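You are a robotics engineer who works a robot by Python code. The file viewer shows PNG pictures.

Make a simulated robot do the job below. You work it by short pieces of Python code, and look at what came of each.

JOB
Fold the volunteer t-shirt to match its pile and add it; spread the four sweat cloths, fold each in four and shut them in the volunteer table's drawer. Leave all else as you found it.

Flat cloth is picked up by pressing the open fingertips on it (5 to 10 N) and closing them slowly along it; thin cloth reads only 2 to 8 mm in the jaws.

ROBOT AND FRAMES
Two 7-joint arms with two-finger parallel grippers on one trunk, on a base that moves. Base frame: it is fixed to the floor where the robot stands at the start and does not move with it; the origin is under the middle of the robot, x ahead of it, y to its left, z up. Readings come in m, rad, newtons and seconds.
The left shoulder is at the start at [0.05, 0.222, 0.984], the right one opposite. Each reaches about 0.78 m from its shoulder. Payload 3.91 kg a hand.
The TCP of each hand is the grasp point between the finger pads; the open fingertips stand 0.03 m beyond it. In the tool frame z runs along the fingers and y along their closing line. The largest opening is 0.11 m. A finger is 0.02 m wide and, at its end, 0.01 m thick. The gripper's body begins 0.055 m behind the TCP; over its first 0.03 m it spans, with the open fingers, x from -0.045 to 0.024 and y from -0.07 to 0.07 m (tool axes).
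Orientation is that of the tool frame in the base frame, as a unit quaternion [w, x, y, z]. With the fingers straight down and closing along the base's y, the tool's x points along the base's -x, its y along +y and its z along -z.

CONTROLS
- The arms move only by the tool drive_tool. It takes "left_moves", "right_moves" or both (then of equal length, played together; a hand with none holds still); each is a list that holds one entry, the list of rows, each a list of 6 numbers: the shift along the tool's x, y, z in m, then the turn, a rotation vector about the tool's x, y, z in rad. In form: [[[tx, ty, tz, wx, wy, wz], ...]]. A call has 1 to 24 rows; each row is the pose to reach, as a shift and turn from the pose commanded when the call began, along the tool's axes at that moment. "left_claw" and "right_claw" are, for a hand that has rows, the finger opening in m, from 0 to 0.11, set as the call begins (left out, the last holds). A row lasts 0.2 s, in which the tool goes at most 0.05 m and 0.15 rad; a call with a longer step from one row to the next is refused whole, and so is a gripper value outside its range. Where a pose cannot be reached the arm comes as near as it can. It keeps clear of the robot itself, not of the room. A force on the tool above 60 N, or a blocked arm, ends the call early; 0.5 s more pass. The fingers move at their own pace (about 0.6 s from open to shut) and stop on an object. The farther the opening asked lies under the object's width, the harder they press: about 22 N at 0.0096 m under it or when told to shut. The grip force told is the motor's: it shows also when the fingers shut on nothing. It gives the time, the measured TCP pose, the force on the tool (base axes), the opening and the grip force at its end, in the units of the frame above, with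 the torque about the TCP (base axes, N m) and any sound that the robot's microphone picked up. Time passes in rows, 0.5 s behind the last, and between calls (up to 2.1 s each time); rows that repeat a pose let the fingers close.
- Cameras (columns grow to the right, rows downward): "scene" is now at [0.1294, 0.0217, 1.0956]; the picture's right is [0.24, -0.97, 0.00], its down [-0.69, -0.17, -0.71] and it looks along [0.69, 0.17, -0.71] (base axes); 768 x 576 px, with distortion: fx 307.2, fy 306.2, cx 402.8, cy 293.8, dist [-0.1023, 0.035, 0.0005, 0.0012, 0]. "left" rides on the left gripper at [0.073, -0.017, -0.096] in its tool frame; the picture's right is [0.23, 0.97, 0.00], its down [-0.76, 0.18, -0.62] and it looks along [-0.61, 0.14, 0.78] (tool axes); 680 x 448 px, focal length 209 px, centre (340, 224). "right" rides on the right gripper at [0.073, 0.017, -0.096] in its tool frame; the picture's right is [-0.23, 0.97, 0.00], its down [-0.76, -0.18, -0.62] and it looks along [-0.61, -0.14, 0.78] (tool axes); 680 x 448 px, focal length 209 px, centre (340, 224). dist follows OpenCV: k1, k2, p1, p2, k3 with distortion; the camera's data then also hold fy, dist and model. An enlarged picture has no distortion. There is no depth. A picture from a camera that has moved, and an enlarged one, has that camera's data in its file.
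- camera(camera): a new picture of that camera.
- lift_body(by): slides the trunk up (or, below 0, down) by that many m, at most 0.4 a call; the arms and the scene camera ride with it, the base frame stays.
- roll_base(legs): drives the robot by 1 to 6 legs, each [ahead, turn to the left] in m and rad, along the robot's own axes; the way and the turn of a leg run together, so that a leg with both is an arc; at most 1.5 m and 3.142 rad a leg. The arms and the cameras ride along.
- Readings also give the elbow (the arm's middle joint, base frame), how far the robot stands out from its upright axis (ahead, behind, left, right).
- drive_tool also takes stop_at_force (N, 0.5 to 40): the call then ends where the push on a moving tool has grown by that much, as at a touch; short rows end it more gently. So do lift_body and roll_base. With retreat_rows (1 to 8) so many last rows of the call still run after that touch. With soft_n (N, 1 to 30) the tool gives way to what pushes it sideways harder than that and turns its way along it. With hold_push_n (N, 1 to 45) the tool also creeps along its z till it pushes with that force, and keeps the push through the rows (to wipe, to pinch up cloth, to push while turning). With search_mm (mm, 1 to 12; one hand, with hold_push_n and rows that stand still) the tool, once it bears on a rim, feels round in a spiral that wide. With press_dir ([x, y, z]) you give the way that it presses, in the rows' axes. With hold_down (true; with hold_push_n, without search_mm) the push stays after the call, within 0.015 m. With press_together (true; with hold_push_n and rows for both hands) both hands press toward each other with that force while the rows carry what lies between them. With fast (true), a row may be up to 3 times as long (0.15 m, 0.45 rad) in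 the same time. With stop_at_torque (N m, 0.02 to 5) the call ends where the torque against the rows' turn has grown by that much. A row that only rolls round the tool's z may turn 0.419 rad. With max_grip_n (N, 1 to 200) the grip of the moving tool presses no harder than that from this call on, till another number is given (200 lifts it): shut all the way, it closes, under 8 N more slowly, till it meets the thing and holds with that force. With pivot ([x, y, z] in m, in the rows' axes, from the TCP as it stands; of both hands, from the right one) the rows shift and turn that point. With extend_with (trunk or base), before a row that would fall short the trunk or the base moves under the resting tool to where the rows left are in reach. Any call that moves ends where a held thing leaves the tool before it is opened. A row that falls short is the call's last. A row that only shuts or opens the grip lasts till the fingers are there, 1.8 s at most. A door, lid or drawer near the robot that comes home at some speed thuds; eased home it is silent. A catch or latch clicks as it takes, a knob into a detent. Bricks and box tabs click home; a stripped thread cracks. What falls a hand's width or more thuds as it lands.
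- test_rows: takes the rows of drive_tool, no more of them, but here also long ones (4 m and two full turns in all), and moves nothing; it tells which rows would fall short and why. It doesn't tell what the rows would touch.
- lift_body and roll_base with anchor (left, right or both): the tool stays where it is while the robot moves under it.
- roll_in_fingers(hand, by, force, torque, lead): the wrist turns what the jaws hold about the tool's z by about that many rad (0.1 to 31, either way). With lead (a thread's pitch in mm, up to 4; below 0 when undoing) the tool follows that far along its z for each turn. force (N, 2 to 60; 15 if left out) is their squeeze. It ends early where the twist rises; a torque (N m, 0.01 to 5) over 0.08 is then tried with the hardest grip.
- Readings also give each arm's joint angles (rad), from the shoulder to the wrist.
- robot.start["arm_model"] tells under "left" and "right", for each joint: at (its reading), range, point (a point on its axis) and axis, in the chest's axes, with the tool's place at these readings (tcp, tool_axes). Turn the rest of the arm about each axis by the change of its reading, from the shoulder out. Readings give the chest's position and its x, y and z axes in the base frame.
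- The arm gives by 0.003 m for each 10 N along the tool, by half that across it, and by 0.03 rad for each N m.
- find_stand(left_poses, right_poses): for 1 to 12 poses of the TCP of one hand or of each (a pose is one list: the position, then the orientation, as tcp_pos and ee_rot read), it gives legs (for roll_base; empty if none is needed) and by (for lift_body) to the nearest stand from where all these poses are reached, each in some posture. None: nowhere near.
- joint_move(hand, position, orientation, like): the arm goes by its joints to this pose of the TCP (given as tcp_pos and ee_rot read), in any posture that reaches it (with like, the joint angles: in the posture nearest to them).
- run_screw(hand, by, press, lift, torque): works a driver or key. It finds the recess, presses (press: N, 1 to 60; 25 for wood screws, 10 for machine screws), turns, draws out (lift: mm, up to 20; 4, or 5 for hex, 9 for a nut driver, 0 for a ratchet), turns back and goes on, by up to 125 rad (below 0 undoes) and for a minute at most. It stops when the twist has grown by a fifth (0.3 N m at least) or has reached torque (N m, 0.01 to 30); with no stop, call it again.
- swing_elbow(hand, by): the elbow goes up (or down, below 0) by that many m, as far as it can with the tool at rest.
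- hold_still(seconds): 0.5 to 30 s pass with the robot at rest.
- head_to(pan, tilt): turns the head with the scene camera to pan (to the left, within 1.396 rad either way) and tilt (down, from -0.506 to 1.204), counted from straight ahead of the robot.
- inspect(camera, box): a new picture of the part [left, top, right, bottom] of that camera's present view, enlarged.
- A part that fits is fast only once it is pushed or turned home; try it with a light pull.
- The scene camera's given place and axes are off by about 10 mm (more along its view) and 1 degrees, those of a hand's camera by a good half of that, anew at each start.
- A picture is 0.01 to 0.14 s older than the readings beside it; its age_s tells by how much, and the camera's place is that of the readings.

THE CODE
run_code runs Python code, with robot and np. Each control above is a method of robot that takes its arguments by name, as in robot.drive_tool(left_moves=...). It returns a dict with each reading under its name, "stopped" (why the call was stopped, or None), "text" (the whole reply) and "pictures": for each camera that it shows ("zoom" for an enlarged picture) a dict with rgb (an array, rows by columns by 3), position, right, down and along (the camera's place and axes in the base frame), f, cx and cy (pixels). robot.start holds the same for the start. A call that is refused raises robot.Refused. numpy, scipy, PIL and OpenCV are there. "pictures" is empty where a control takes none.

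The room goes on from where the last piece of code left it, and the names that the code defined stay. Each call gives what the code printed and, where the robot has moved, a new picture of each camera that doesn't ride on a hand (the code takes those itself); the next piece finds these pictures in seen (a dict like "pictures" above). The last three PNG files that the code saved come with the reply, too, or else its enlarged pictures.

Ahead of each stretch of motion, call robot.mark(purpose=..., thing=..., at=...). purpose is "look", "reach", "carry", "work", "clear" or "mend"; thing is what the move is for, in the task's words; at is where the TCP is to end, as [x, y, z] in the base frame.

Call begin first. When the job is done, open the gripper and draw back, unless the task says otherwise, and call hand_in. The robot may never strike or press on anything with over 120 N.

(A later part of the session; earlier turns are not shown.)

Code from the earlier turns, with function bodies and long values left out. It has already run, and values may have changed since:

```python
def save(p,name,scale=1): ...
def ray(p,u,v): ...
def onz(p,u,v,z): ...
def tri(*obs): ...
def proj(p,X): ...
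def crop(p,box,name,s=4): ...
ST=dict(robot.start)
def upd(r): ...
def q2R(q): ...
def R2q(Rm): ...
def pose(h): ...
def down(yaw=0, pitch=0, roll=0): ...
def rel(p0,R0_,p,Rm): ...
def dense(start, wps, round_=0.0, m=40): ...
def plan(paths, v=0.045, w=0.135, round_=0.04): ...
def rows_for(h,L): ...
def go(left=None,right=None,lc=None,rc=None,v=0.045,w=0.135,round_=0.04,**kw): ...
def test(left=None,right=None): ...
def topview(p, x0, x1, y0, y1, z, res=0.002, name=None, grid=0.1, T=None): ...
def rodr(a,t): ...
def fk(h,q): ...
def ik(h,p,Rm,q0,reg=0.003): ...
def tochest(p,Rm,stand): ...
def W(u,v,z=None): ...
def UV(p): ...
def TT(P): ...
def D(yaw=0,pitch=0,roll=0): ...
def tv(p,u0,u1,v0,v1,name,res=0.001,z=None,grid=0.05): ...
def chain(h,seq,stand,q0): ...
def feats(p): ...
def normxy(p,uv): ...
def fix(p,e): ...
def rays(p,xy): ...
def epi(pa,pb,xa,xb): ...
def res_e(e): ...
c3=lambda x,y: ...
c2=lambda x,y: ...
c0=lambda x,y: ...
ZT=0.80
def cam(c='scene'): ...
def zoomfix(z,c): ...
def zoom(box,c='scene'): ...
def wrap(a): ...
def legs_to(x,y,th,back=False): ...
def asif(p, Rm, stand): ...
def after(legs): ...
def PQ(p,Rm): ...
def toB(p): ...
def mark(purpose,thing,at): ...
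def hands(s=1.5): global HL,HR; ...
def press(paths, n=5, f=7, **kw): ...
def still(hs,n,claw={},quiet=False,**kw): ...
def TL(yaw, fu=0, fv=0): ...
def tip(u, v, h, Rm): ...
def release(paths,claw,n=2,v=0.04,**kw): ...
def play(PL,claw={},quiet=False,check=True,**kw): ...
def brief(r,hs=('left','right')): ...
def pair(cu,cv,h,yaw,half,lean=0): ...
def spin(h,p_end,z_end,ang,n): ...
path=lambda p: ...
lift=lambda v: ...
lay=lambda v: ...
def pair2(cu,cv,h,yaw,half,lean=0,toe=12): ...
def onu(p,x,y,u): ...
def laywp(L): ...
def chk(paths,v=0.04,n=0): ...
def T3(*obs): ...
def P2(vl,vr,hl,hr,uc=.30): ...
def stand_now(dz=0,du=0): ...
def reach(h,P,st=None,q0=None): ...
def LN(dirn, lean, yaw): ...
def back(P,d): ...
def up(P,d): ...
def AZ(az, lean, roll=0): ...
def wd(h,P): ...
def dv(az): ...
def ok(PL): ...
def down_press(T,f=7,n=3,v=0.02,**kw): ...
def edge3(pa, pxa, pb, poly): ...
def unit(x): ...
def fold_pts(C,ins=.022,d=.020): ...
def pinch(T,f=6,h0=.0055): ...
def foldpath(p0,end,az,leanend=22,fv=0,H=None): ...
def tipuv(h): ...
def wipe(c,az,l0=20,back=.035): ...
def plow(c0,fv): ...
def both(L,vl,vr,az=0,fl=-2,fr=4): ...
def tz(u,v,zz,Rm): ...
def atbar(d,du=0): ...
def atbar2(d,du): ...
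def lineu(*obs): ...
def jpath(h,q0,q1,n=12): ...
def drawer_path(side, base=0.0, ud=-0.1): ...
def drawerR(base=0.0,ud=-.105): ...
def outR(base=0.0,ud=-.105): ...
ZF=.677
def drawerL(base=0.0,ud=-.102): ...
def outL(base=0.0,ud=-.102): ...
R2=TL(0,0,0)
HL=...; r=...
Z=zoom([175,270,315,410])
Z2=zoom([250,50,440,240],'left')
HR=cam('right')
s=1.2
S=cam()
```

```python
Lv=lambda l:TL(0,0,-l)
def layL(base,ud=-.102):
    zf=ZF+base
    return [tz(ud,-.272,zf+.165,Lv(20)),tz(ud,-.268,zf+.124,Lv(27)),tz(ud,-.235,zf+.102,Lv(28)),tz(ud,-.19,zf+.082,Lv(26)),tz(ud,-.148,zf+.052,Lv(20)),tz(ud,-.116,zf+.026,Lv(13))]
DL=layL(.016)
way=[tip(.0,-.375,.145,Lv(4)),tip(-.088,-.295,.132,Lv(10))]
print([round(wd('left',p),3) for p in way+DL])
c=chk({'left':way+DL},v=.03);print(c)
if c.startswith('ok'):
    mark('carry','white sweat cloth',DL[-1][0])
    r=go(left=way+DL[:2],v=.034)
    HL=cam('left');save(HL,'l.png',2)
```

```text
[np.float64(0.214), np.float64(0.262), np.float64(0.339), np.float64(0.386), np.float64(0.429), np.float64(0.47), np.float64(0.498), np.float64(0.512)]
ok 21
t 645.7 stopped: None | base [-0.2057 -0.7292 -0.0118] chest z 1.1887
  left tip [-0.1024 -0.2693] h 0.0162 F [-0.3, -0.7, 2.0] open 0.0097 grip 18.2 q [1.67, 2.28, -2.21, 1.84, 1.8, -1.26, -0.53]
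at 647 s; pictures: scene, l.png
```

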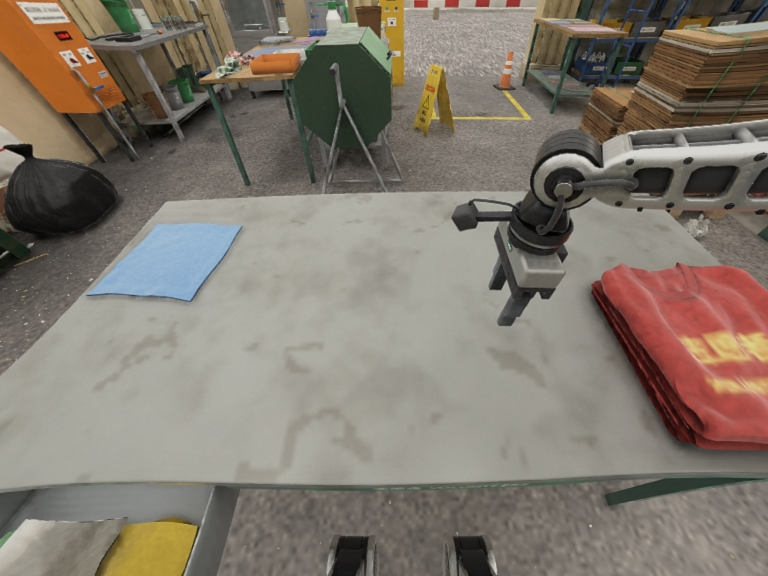

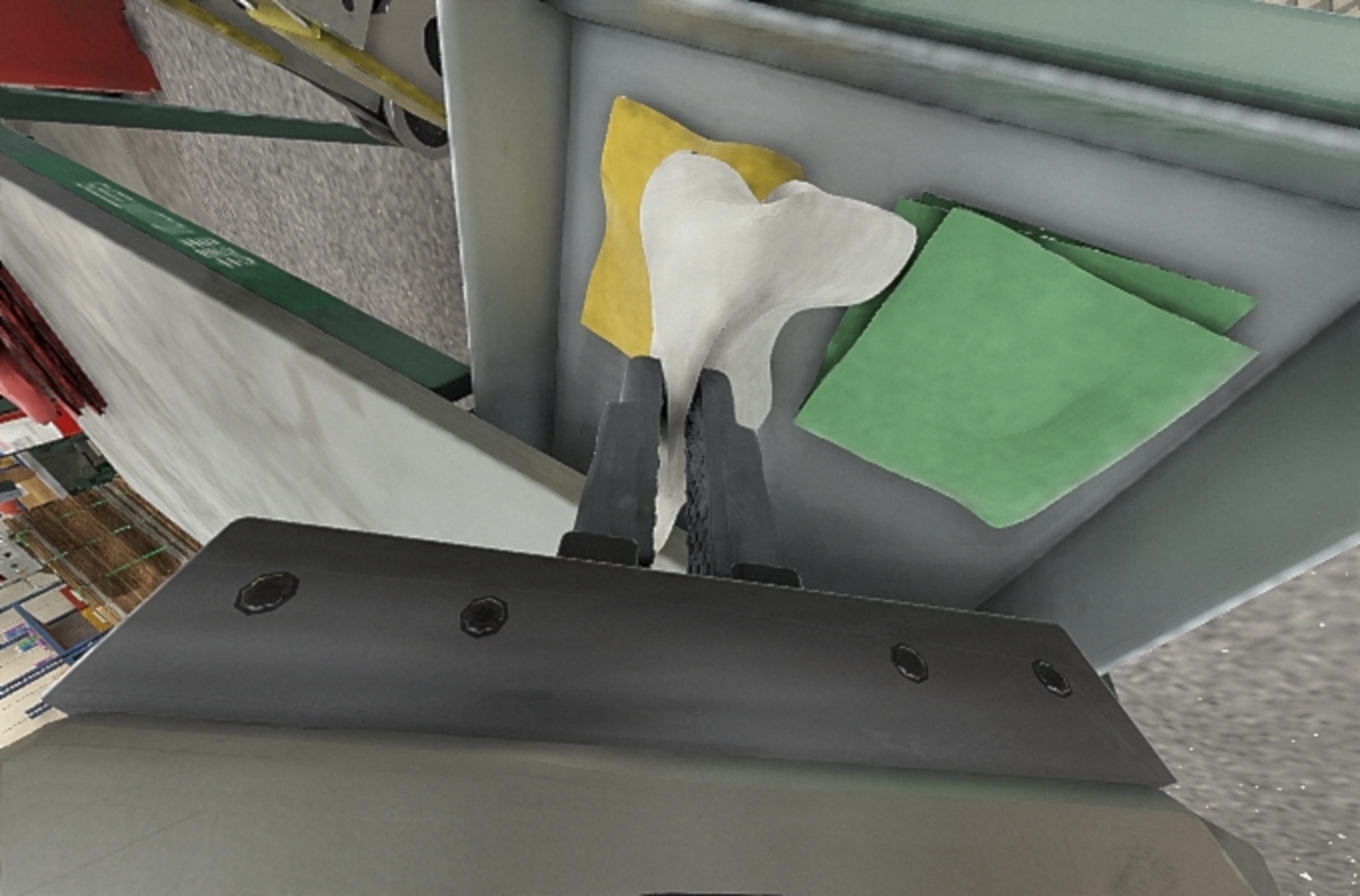

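```python
for u in (-.16,-.17,-.18):
    print(u,'left near corner',(onu(HL,913/2,235/2,u)+[0,0,ZT]).round(3),' apex',(onu(HL,765/2,203/2,u)+[0,0,ZT]).round(3))
for u in (-.05,-.04,-.03):
    print(u,'far corner',(onu(HL,757/2,428/2,u)+[0,0,ZT]).round(3))
Z=zoom([0,500,180,576]);save(Z,'z.png',1.2)
Z2=zoom([300,50,480,240],'left');save(Z2,'z2.png',1.4)
```

```text
-0.16 left near corner [-0.16  -0.223  0.72 ]  apex [-0.16  -0.271  0.779]
-0.17 left near corner [-0.17  -0.226  0.855]  apex [-0.17  -0.244  0.878]
-0.18 left near corner [-0.18  -0.23   0.991]  apex [-0.18  -0.217  0.976]
-0.05 far corner [-0.05  -0.249  0.73 ]
-0.04 far corner [-0.04  -0.251  0.714]
-0.03 far corner [-0.03  -0.253  0.697]
at 647 s; pictures: z.png, z2.png
```

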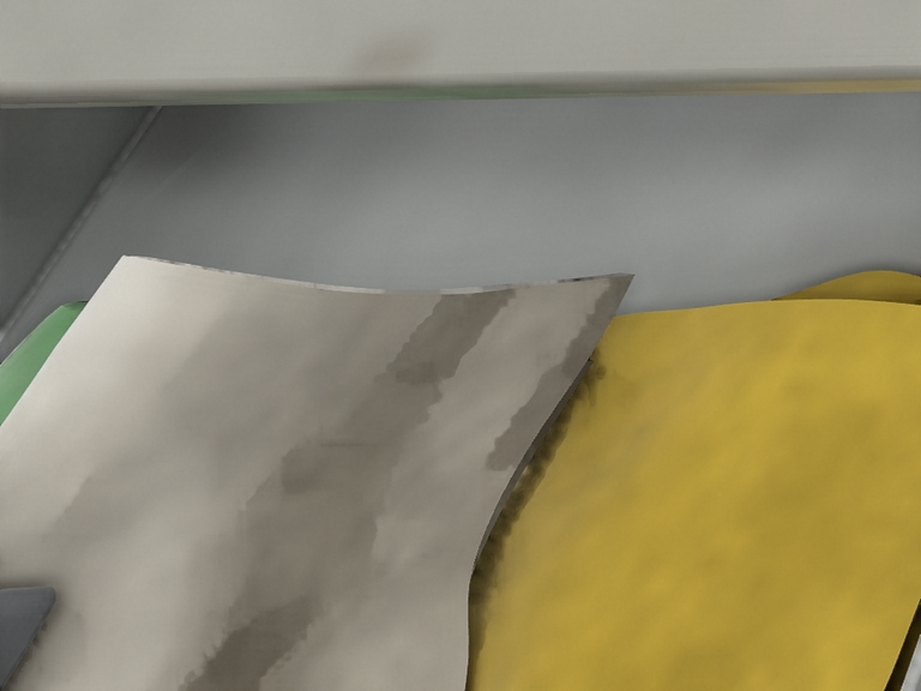

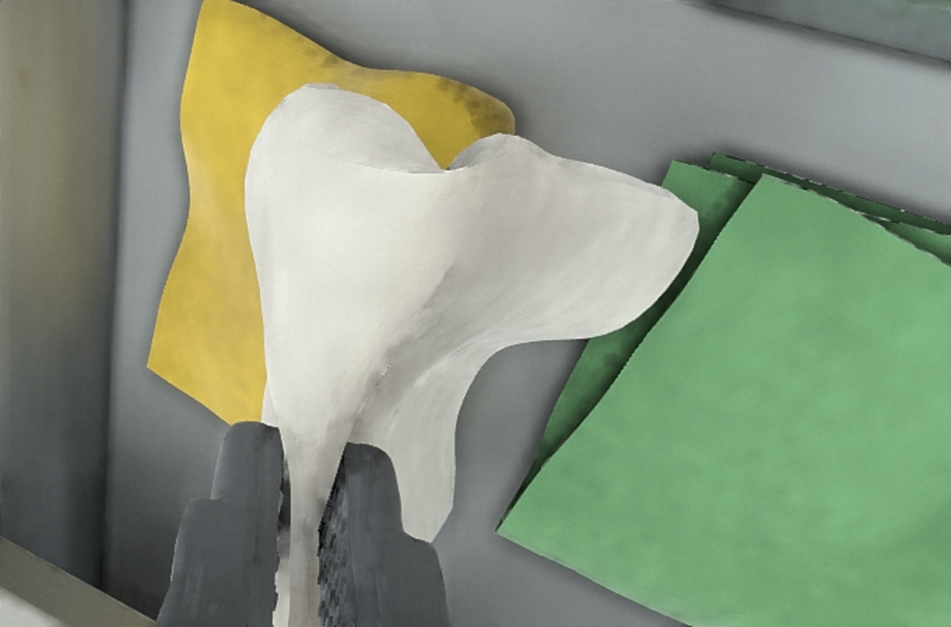

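```python
ud=-.097
P=[tz(ud,-.257,.808,Lv(27)),tz(ud,-.249,.783,Lv(27)),tz(ud,-.20,.779,Lv(25)),tz(ud,-.158,.765,Lv(20))]
r=go(left=P,v=.018,round_=.012)
HL=cam('left');save(HL,'l.png',2)
```

```text
t 649.0 stopped: None | base [-0.2058 -0.7291 -0.0118] chest z 1.1888
  left tip [-0.0975 -0.1584] h -0.0347 F [0.1, 0.0, 1.8] open 0.0097 grip 18.0 q [1.87, 2.09, -2.42, 1.35, 1.84, -1.2, -0.79]
at 649 s; pictures: scene, l.png
```

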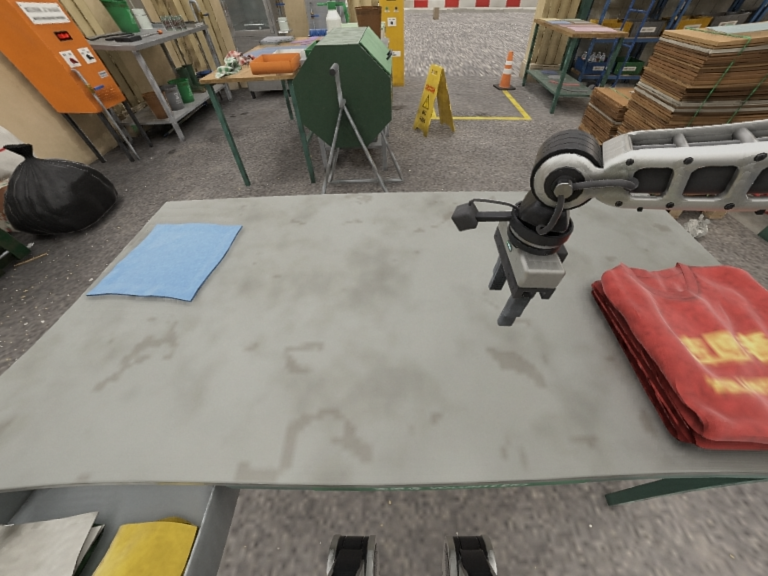

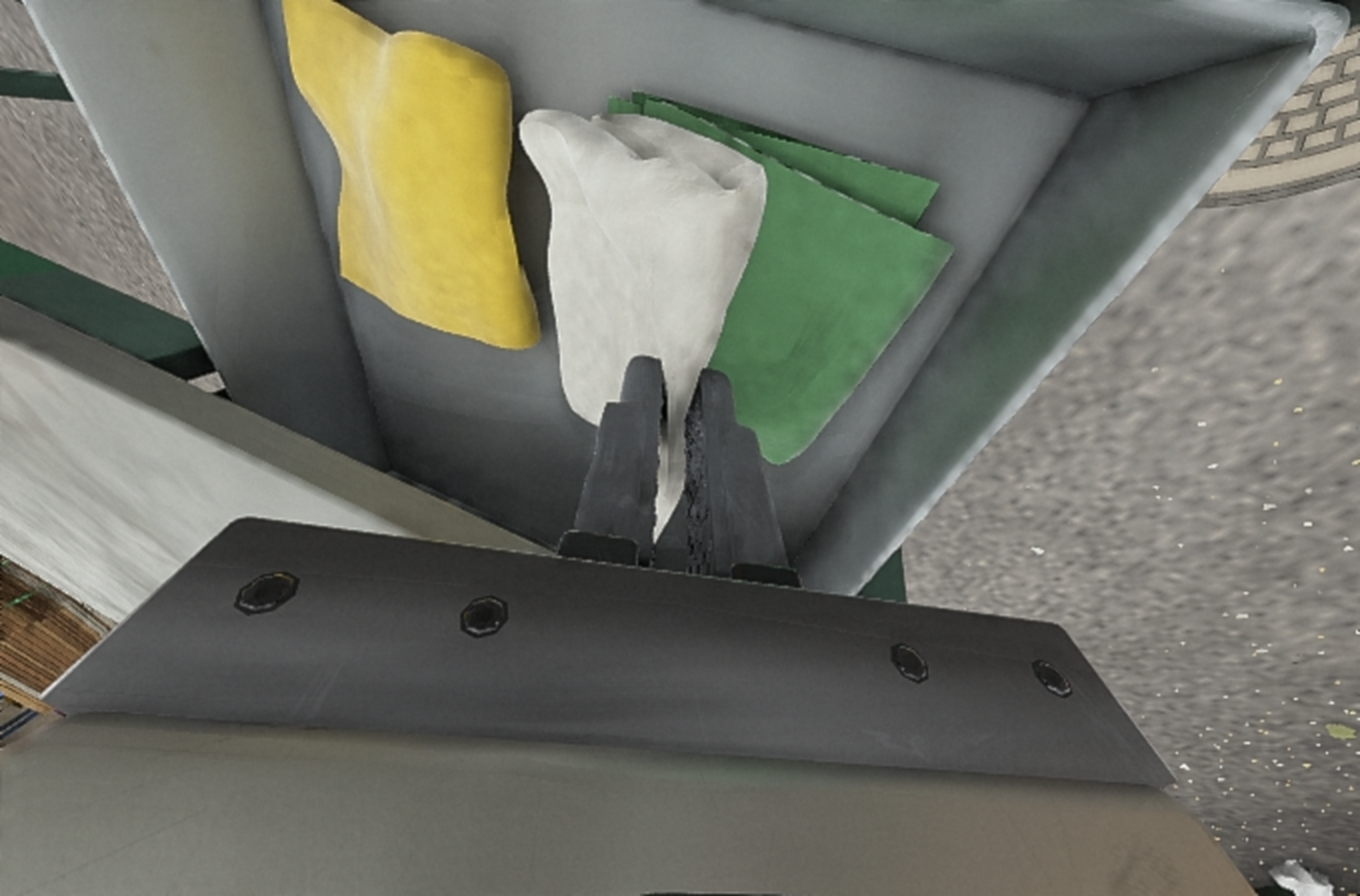

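```python
P=[tz(ud,-.126,.741,Lv(16)),tz(ud,-.111,.721,Lv(11))]
r=go(left=P,v=.018,round_=.012)
HL=cam('left');save(HL,'l.png',2)
```

```text
t 650.4 stopped: None | base [-0.2057 -0.7292 -0.0118] chest z 1.1898
  left tip [-0.0969 -0.1107] h -0.0796 F [-0.1, 1.0, 3.8] open 0.0097 grip 18.6 q [2.24, 2.17, -2.56, 1.16, 1.51, -1.21, -0.82]
at 650 s; pictures: scene, l.png
```

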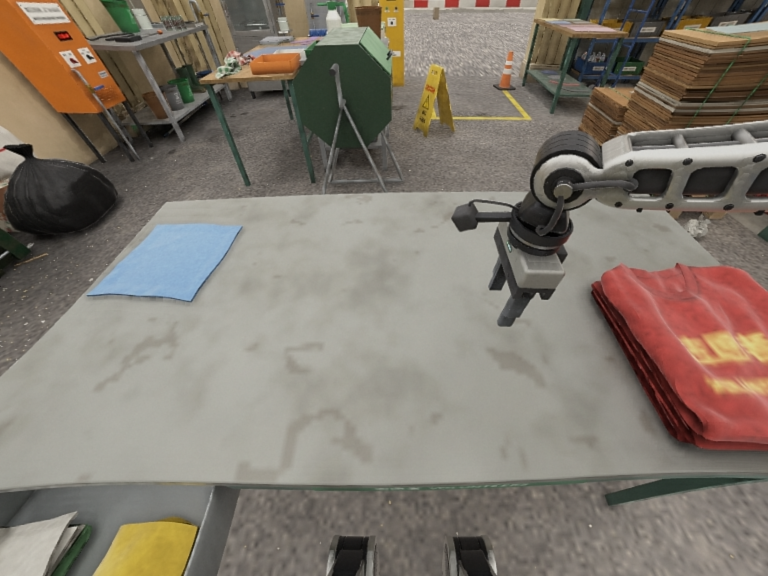

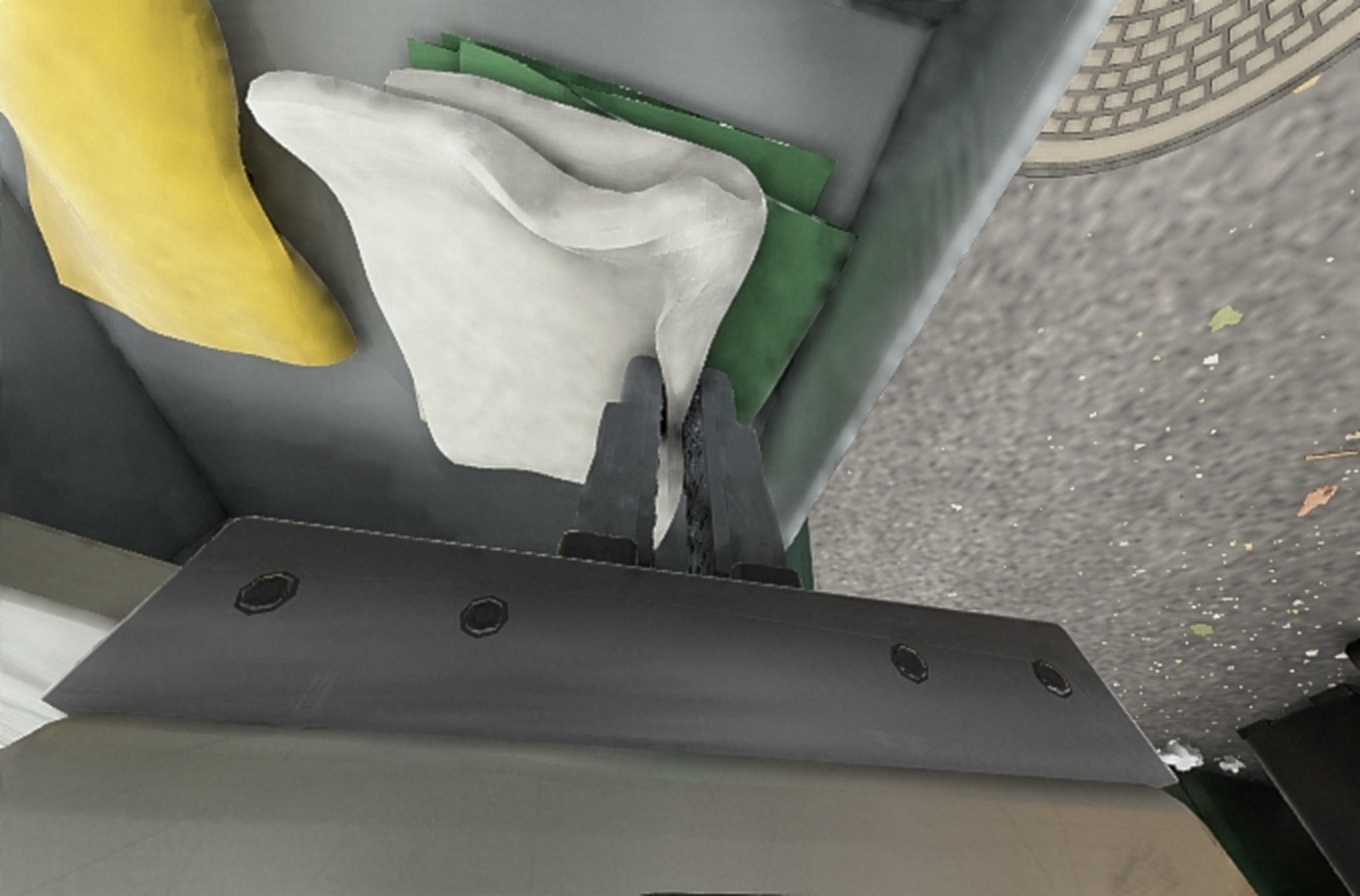

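```python
O=[tz(ud,-.105,.738,Lv(8)),tz(ud,-.10,.775,Lv(3)),tz(ud,-.125,.825,Lv(0))]
mark('clear','white sweat cloth',O[-1][0])
r=release({'left':O},0.032,n=1,v=0.025)
HL=cam('left');save(HL,'l.png',2)
a=tv(HL,-.24,.02,-.48,-.02,'a.png',res=0.0005,z=ZF+0.03)
Z=zoom([0,480,230,576]);save(Z,'z.png',1.2)
```

```text
t 652.4 stopped: None | base [-0.2057 -0.7292 -0.0118] chest z 1.1897
  left tip [-0.0972 -0.1258] h 0.0258 F [1.4, 2.1, 0.9] open 0.0316 grip 0.1 q [1.84, 2.31, -2.09, 1.71, 1.34, -1.29, -0.5]
at 652 s; pictures: scene, l.png, a.png, z.png
```

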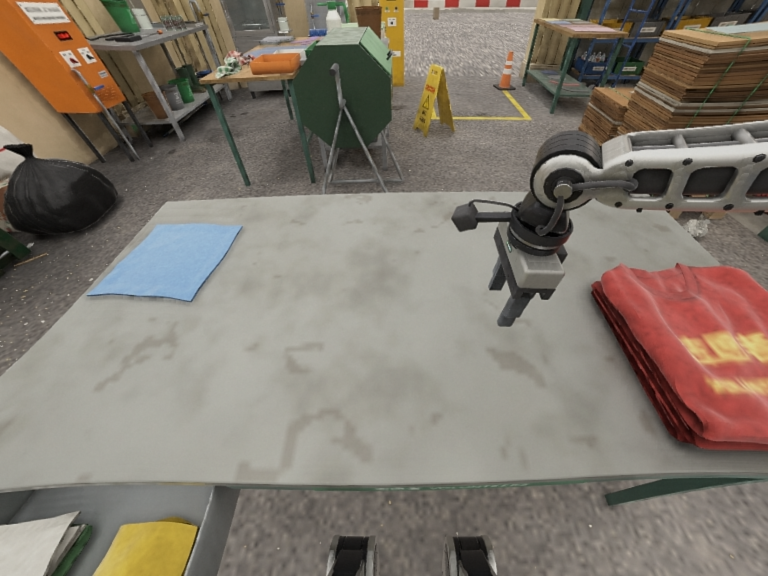

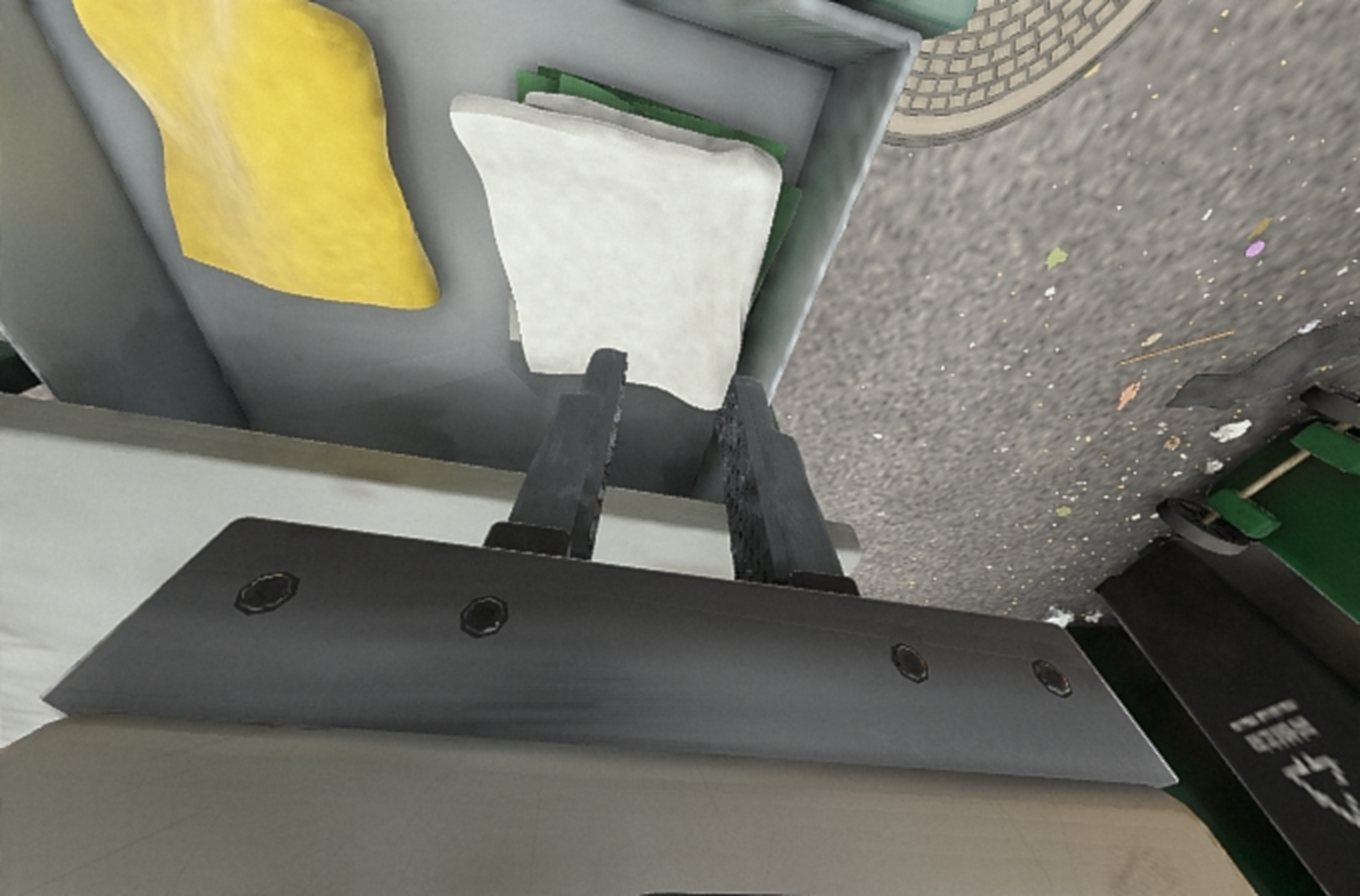

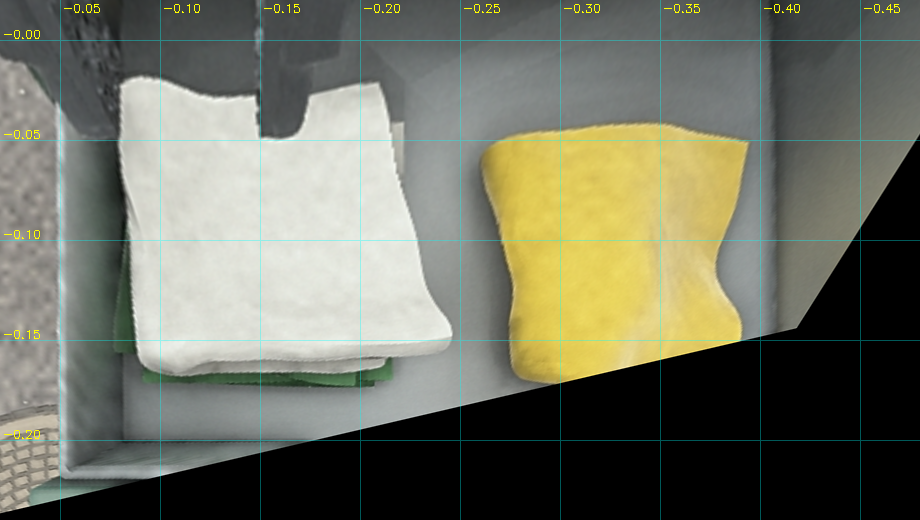

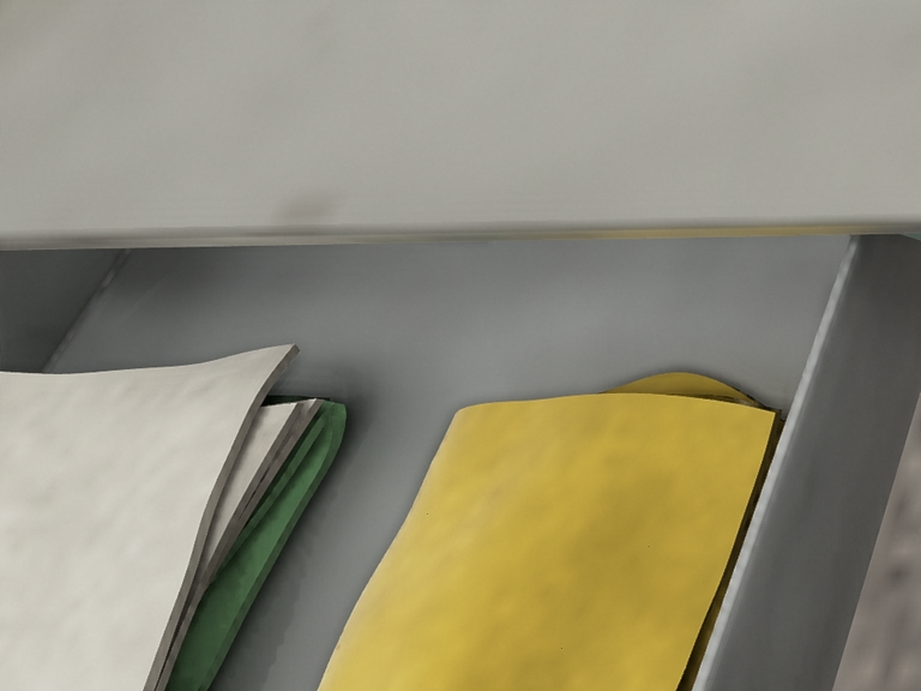

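```python
print('white far right corner',T3((Z,294/1.2,346/1.2),(HL,527/2,370/2)),'floor h',ZF-ZT)
print('yellow far right corner',T3((Z,778/1.2,412/1.2),(HL,184/2,255/2)))
print('yellow far left corner',T3((Z,457/1.2,411/1.2),(HL,436/2,304/2)))
S=cam();Zb=zoom([70,205,260,315]);tv(Zb,.30,.68,-.36,.04,'b.png',res=0.0005,z=ZT+.004)
for lean,az,yaw in [(0,0,-40),(15,30,-40),(25,30,-40),(30,26,-40),(20,30,-90),(30,26,-90)]:
    Rm=LN(az,lean,yaw)
    P=[tip(-.06,-.14,.07,TL(-5,0,0)),tip(.30,-.22,.07,Rm),tip(.39,-.235,.03,Rm),tip(.39,-.235,.0045,Rm)]
    print(lean,az,yaw,round(wd('left',P[-1]),3),chk({'left':P})[:120])
```

```text
white far right corner (array([-0.0253, -0.2085, -0.0852]), array([0.0006, 0.0006])) floor h -0.123
yellow far right corner (array([-0.0473, -0.3986, -0.0981]), array([0.0009, 0.0009]))
yellow far left corner (array([-0.0458, -0.2689, -0.1057]), array([0.0015, 0.0015]))
0 0 -40 0.63 left hand would fall short: row 13, 14 (row 13: the arm is stretched; short by 0.032 m and 0.0 rad; no clear posture rea
15 30 -40 0.577 ok 14
25 30 -40 0.547 ok 14
30 26 -40 0.535 ok 14
20 30 -90 0.562 ok 16
30 26 -90 0.535 ok 16
at 652 s; pictures: scene, b.png
```

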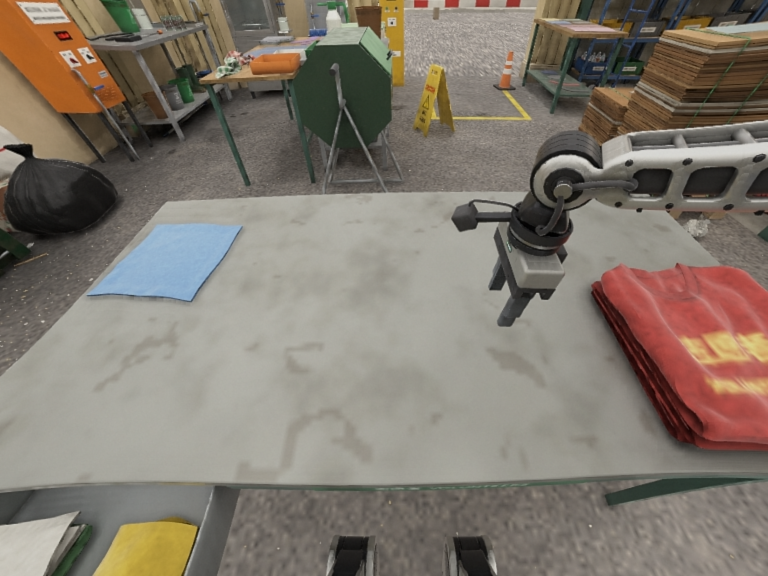

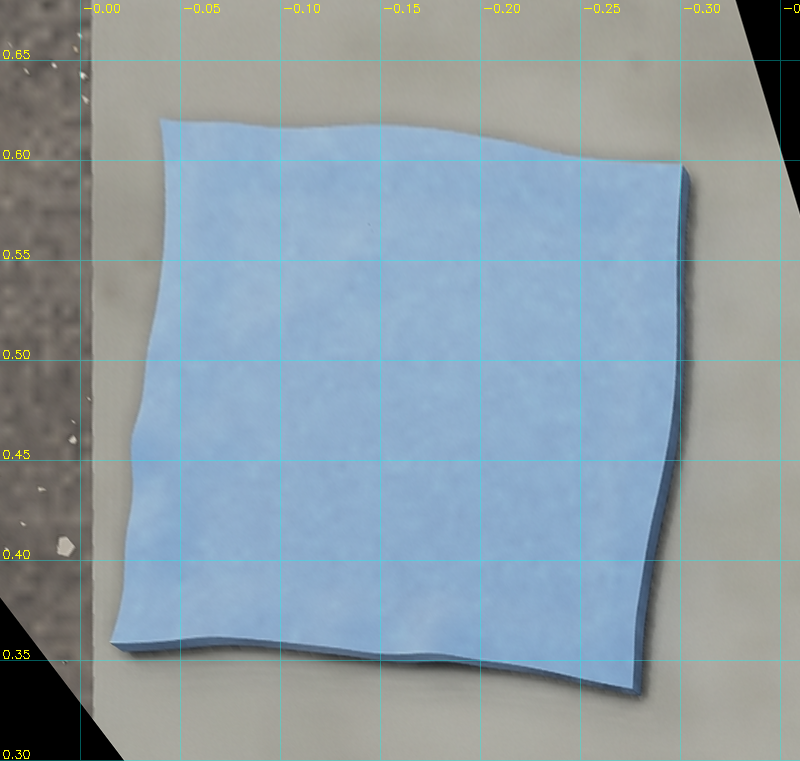

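```python
def LA(az,lean,yaw):
    # lean about the horizontal axis square to az
    return TL(yaw,lean*np.cos(np.radians(az)),lean*np.sin(np.radians(az)))
for yaw in (40,-140):
    Ra=LA(40,20,yaw);Rb=LA(45,4,yaw+5)
    P=[tip(-.05,-.14,.07,LA(40,2,yaw*.15)),tip(.33,-.215,.06,LA(40,18,yaw*.92)),tip(.398,-.224,.028,Ra),tip(.398,-.224,.0085,Ra)]
    E=tip(.106,-.605,.005,Rb)
    print(yaw,round(wd('left',P[-1]),3),chk({'left':P})[:150],'|',chk({'left':P+[E]})[:150])
    q=np.array(ST['left_joint angles'])
    for X in P+[E]:
        o=reach('left',X,q0=q);print('   ',o if not isinstance(o,tuple) else [np.round(k,2).tolist() for k in o]); q=o[0] if isinstance(o,tuple) else o
print([np.round(j['range'],2).tolist() for j in robot.start['arm_model']['left']['joints']] if 'joints' in robot.start['arm_model']['left'] else robot.start['arm_model']['left'].keys())
```

```text
40 0.574 ok 14 | ok 26
    [[1.85, 2.25, -1.98, 1.83, 1.34, -1.4, -0.25], 0.0, 0.0]
    [[1.48, 1.07, -1.87, 1.16, 1.43, -0.99, 0.84], 0.0, 0.0]
    [[1.34, 0.75, -1.8, 0.65, 1.54, -0.93, 0.7], 0.0, 0.0]
    [[1.29, 0.7, -1.78, 0.56, 1.57, -0.89, 0.66], 0.0, 0.0]
    [[1.15, 0.69, -1.75, 2.14, 1.0, -1.43, 2.33], 0.0, 0.0]
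-140 0.574 ok 20 | ok 31
    [[1.81, 2.24, -1.97, 1.83, 1.36, -1.37, -0.72], 0.0, 0.0]
    [[1.51, 1.07, -1.92, 1.16, 1.45, -0.98, -2.04], 0.0, 0.0]
    [[1.36, 0.75, -1.84, 0.65, 1.57, -0.92, -2.44], 0.0, 0.0]
    [[1.3, 0.7, -1.82, 0.56, 1.6, -0.89, -2.48], 0.0, 0.0]
    [[1.18, 0.69, -1.78, 2.14, 1.01, -1.41, -0.8], 0.0, 0.0]
dict_keys(['at', 'range', 'point', 'axis', 'slides', 'tcp', 'tool_axes'])
at 652 s; pictures: scene
```

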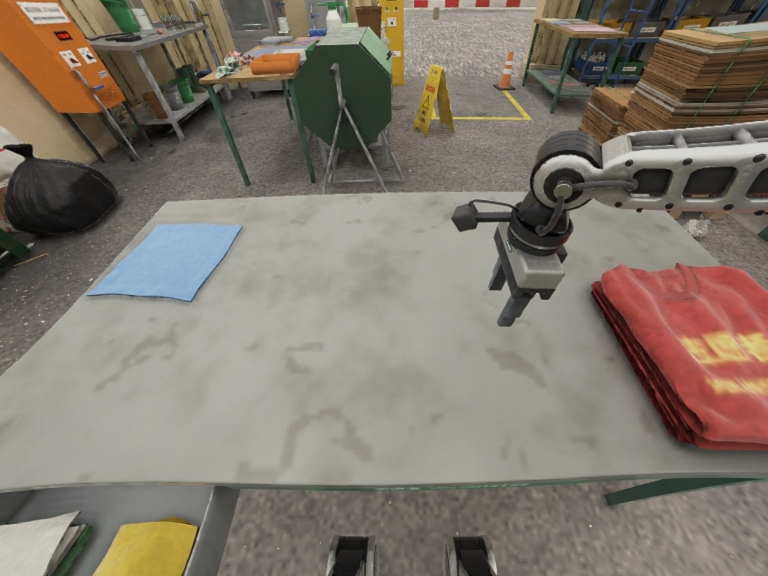

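```python
yaw=-140
Ra=LA(40,20,yaw);Rb=LA(45,4,yaw+5)
P=[tip(-.05,-.14,.07,LA(40,2,yaw*.12)),tip(.33,-.215,.06,LA(40,18,yaw*.92)),tip(.396,-.225,.03,Ra)]
mark('reach','blue sweat cloth',tip(.398,-.224,.0085,Ra)[0])
r=go(left=P,lc=0.10)
HL=cam('left');save(HL,'l.png',1.3)
tv(HL,.28,.68,-.38,.02,'a.png',res=0.0005,z=ZT+.004);
```

```text
t 656.7 stopped: None | base [-0.2058 -0.7292 -0.0118] chest z 1.1911
  left tip [ 0.3967 -0.224 ] h 0.0285 F [0.3, 1.7, 2.3] open 0.1002 grip 0.1 q [1.39, 0.73, -1.95, 0.62, 1.68, -0.89, -2.45]
at 657 s; pictures: scene, l.png, a.png
```

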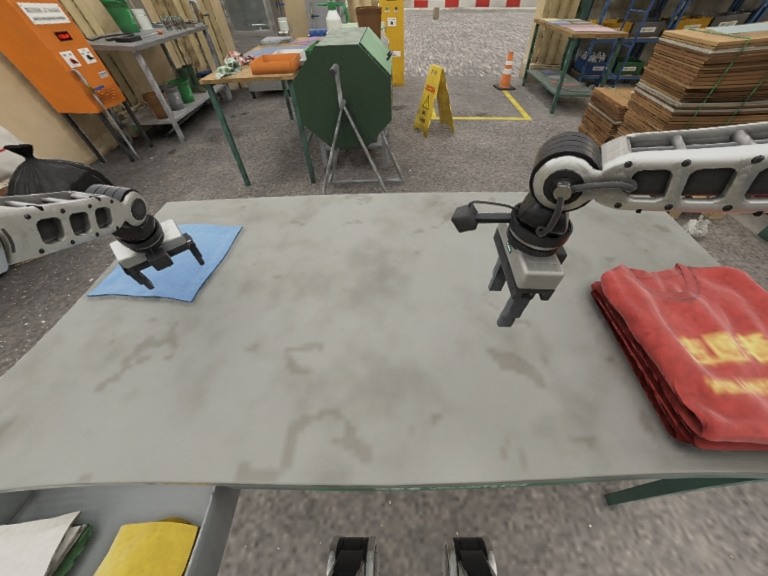

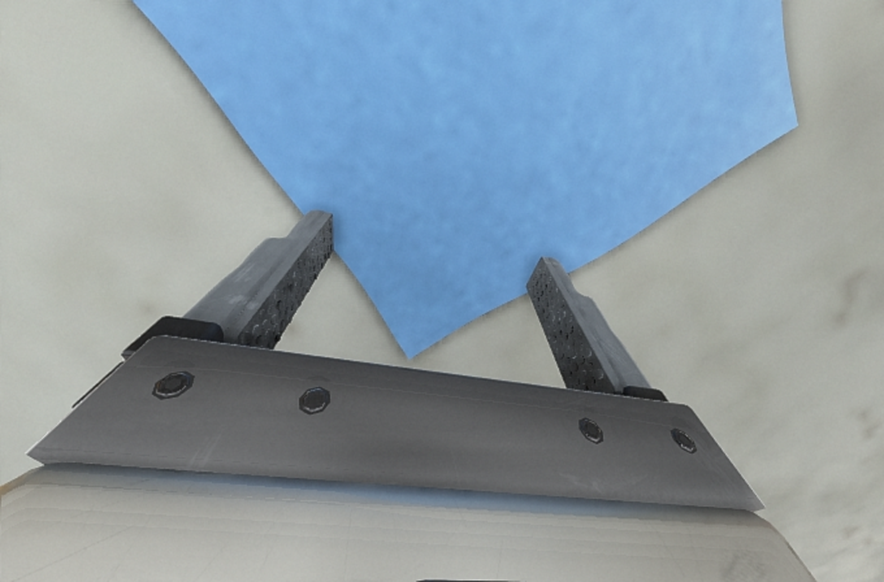

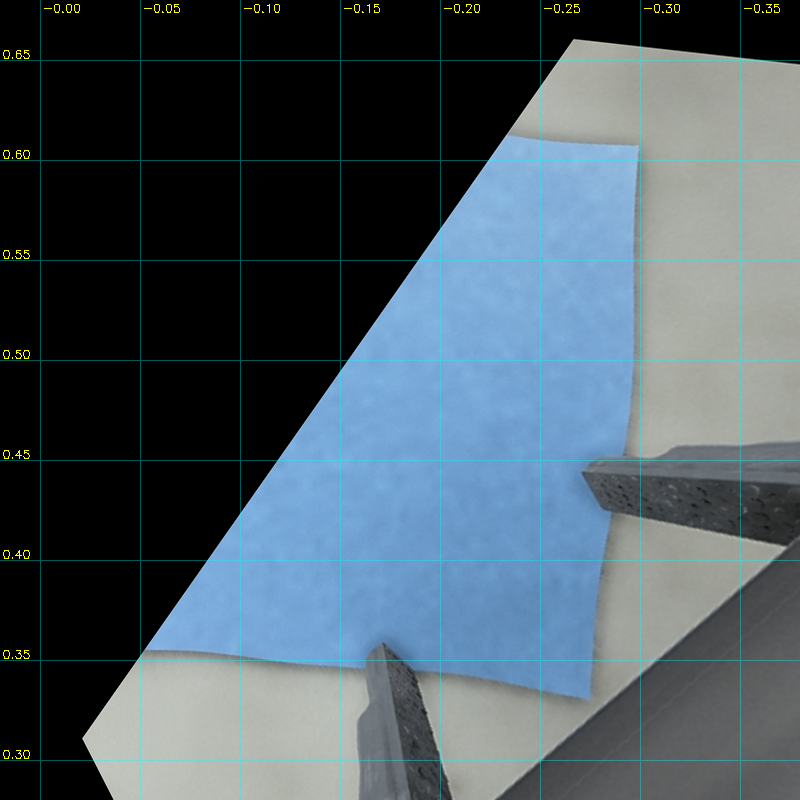

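```python
A=np.array([.404,-.221]);B=np.array([.112,-.603])
r=go(left=[tip(A[0],A[1],.0072,Ra)],v=0.018)
def slide(to,Rto,v,n=0):
    p0,Rn=pose('left');h=(p0+Rn.apply([0,0,.03]))[2]-ZT
    PL=plan({'left':[tip(to[0],to[1],h,Rto)]},v=v);PL['left']=[pose('left')]*n+PL['left']
    return play(PL,hold_push_n=5,press_dir=[float(x) for x in Rn.inv().apply([0,0,-1])])
mark('carry','blue sweat cloth',tip(B[0],B[1],.004,Rb)[0])
M=A+(B-A)*0.17
r=slide(M,LA(41,17,yaw+1),0.016,n=2)
S=cam();tv(S,.15,.68,-.55,.04,'b.png',res=0.0007,z=ZT+.004);
HL=cam('left');save(HL,'l.png',1.3)
```

```text
t 657.6 stopped: None | base [-0.2059 -0.7292 -0.0118] chest z 1.1911
  left tip [ 0.404  -0.2205] h 0.0077 F [-1.1, 2.5, 4.1] open 0.1002 grip 0.1 q [1.29, 0.61, -1.88, 0.36, 1.75, -0.88, -2.61]
t 659.6 stopped: None | base [-0.2058 -0.7292 -0.0138] chest z 1.191
  left tip [ 0.3534 -0.2852] h 0.0065 F [0.9, 2.2, 5.5] open 0.1002 grip 0.1 q [1.44, 0.86, -2.02, 1.08, 1.46, -0.88, -2.06]
at 660 s; pictures: scene, b.png, l.png
```

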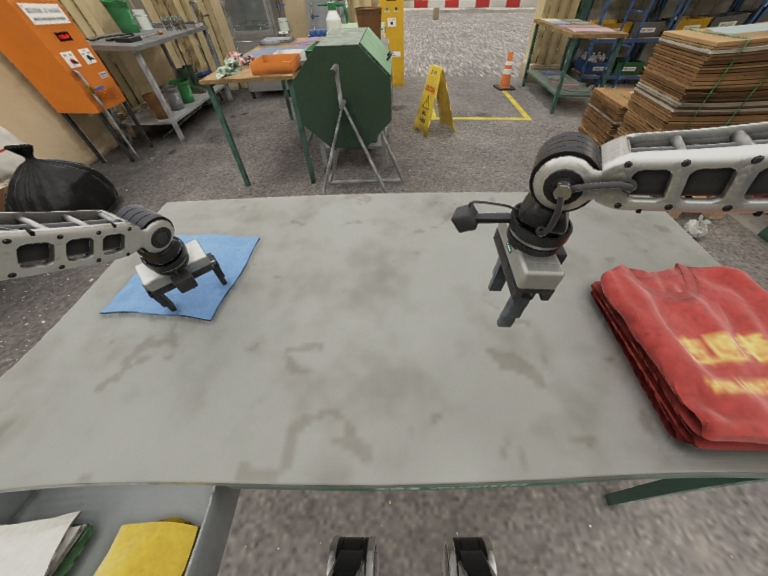

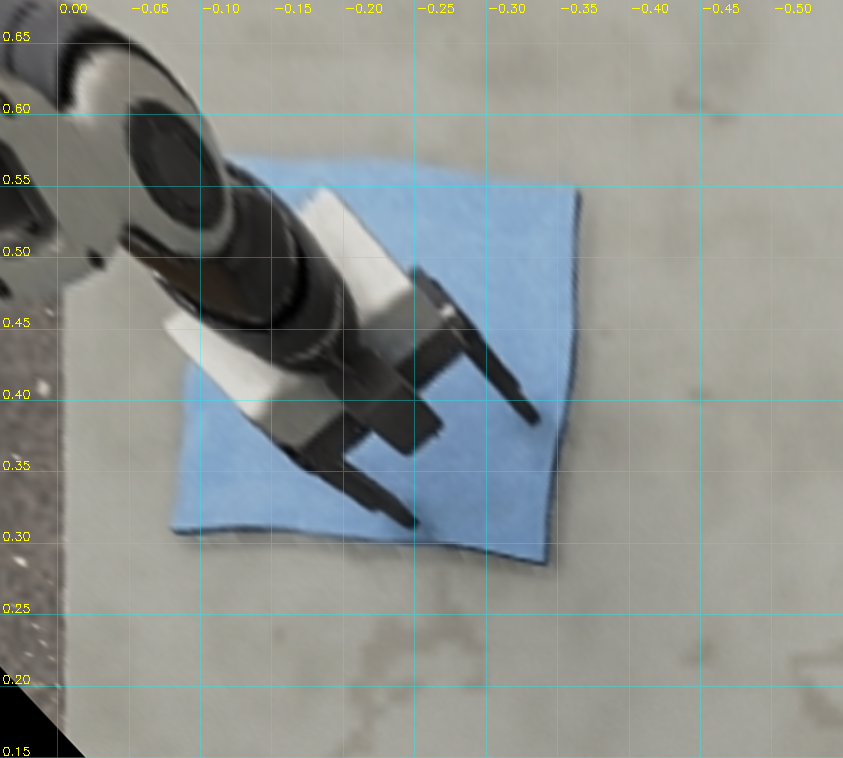

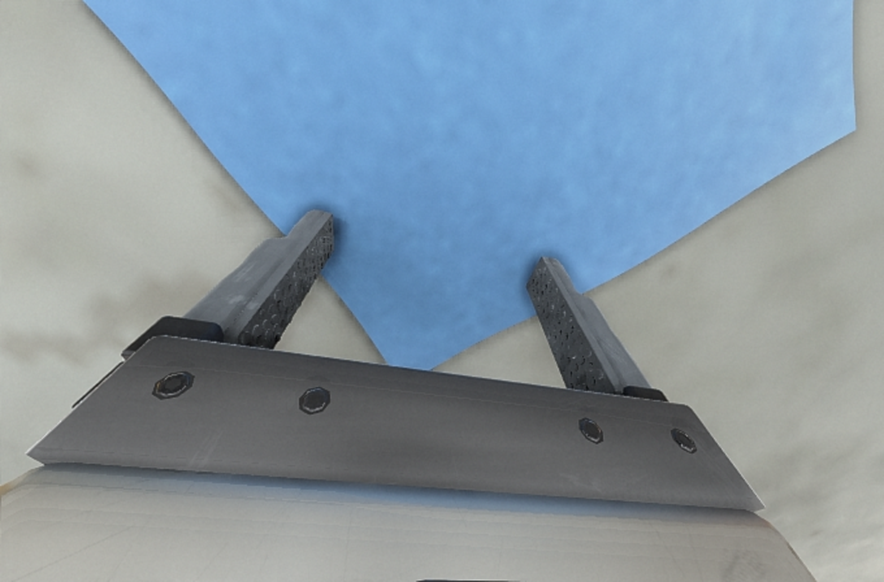

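```python
r=slide(B,Rb,0.024)
S=cam();tv(S,-.02,.40,-.80,-.20,'b.png',res=0.0007,z=ZT+.004);
HL=cam('left');tv(HL,-.02,.40,-.80,-.20,'a.png',res=0.0007,z=ZT+.004);
```

```text
t 663.5 stopped: None | base [-0.2057 -0.7292 -0.0118] chest z 1.191
  left tip [ 0.1146 -0.6019] h 0.0220 F [0.7, 3.3, 0.1] open 0.1002 grip 0.1 q [1.39, 0.68, -1.94, 2.14, 1.13, -1.3, -0.77]
at 664 s; pictures: scene, b.png, a.png
```

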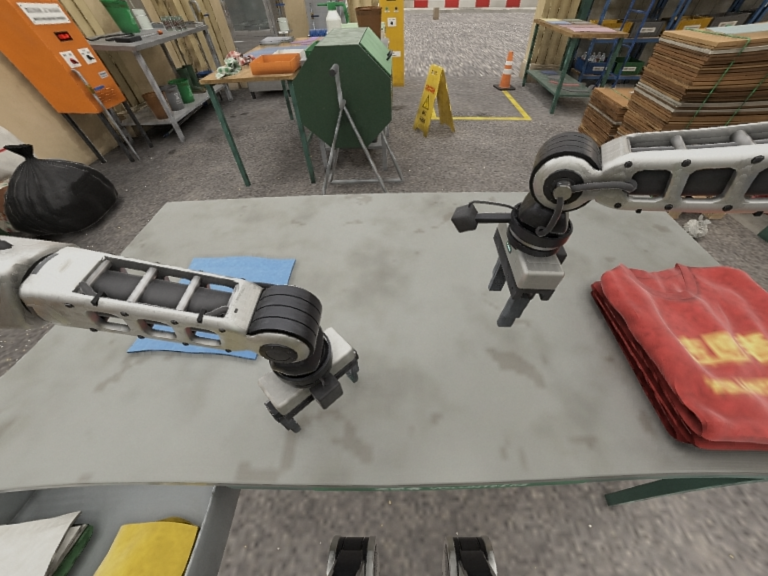

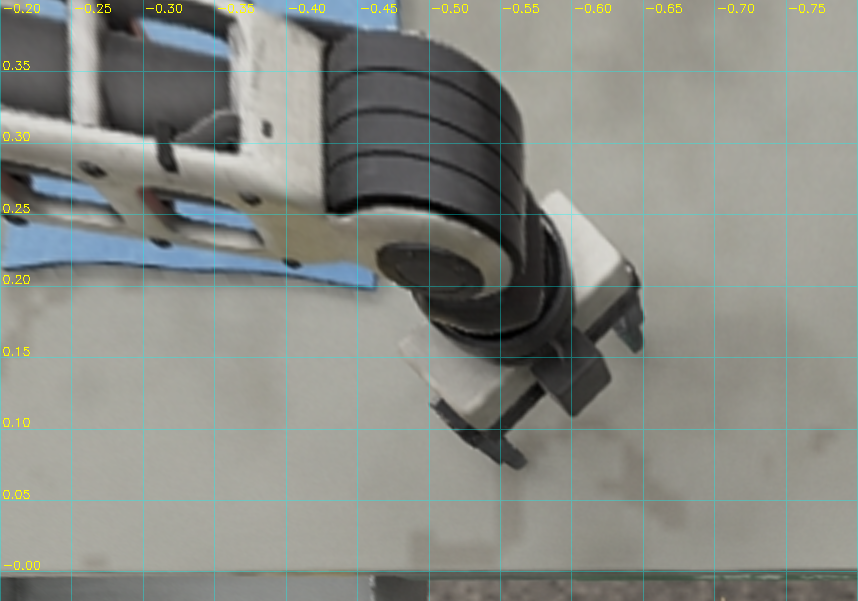

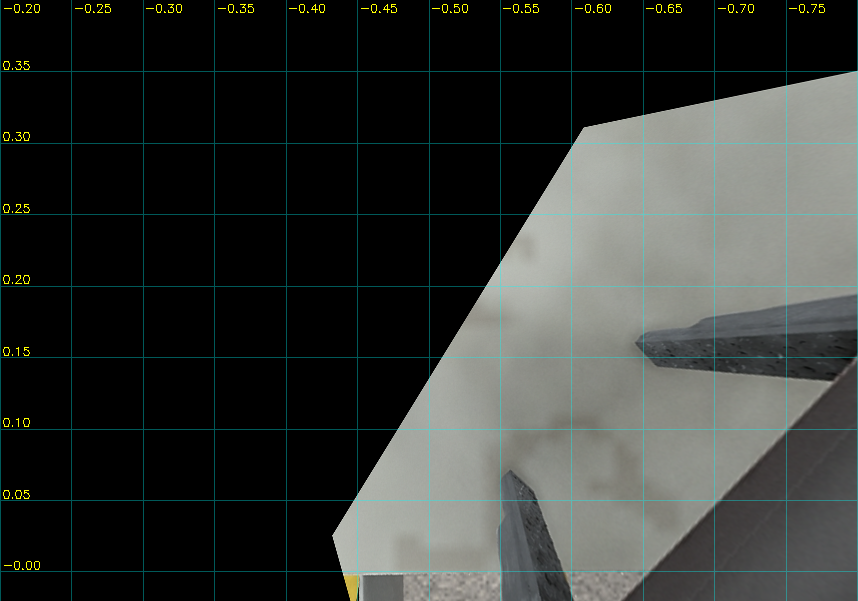

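```python
Zb=zoom([110,240,320,380]);tv(Zb,.16,.52,-.52,-.14,'b.png',res=0.0005,z=ZT+.004);
print(r['text'][-600:])
```

```text
.038]
right_ft_force: [-1.0, 1.6, 0.1]
right_torque: [-0.08, -0.18, 0.01]
right_opening: 0.0562
right_gripper_force: 0.1
right_joint angles: [1.658, 0.693, -1.852, 1.861, -1.573, 1.253, -0.429]
right_elbow: [0.767, -0.727, 1.206]
left joints allow a turn about the tool's z of: [2.443, -4.363]
trunk travel left (down, up): [-0.432, 0.051]
robot x, y, heading: [0.3943, -0.4036, 0.23]
stands out: [0.48, 0.29, 0.46, 0.46]
chest position: [0.3932, -0.4058, 1.191]
chest axes: [[0.9738, 0.2276, 0.0001], [-0.2276, 0.9738, -0.0002], [-0.0001, 0.0001, 1.0]]
head pan, tilt: [0.002, 0.848]
stops so far: 2
at 664 s; pictures: b.png
```

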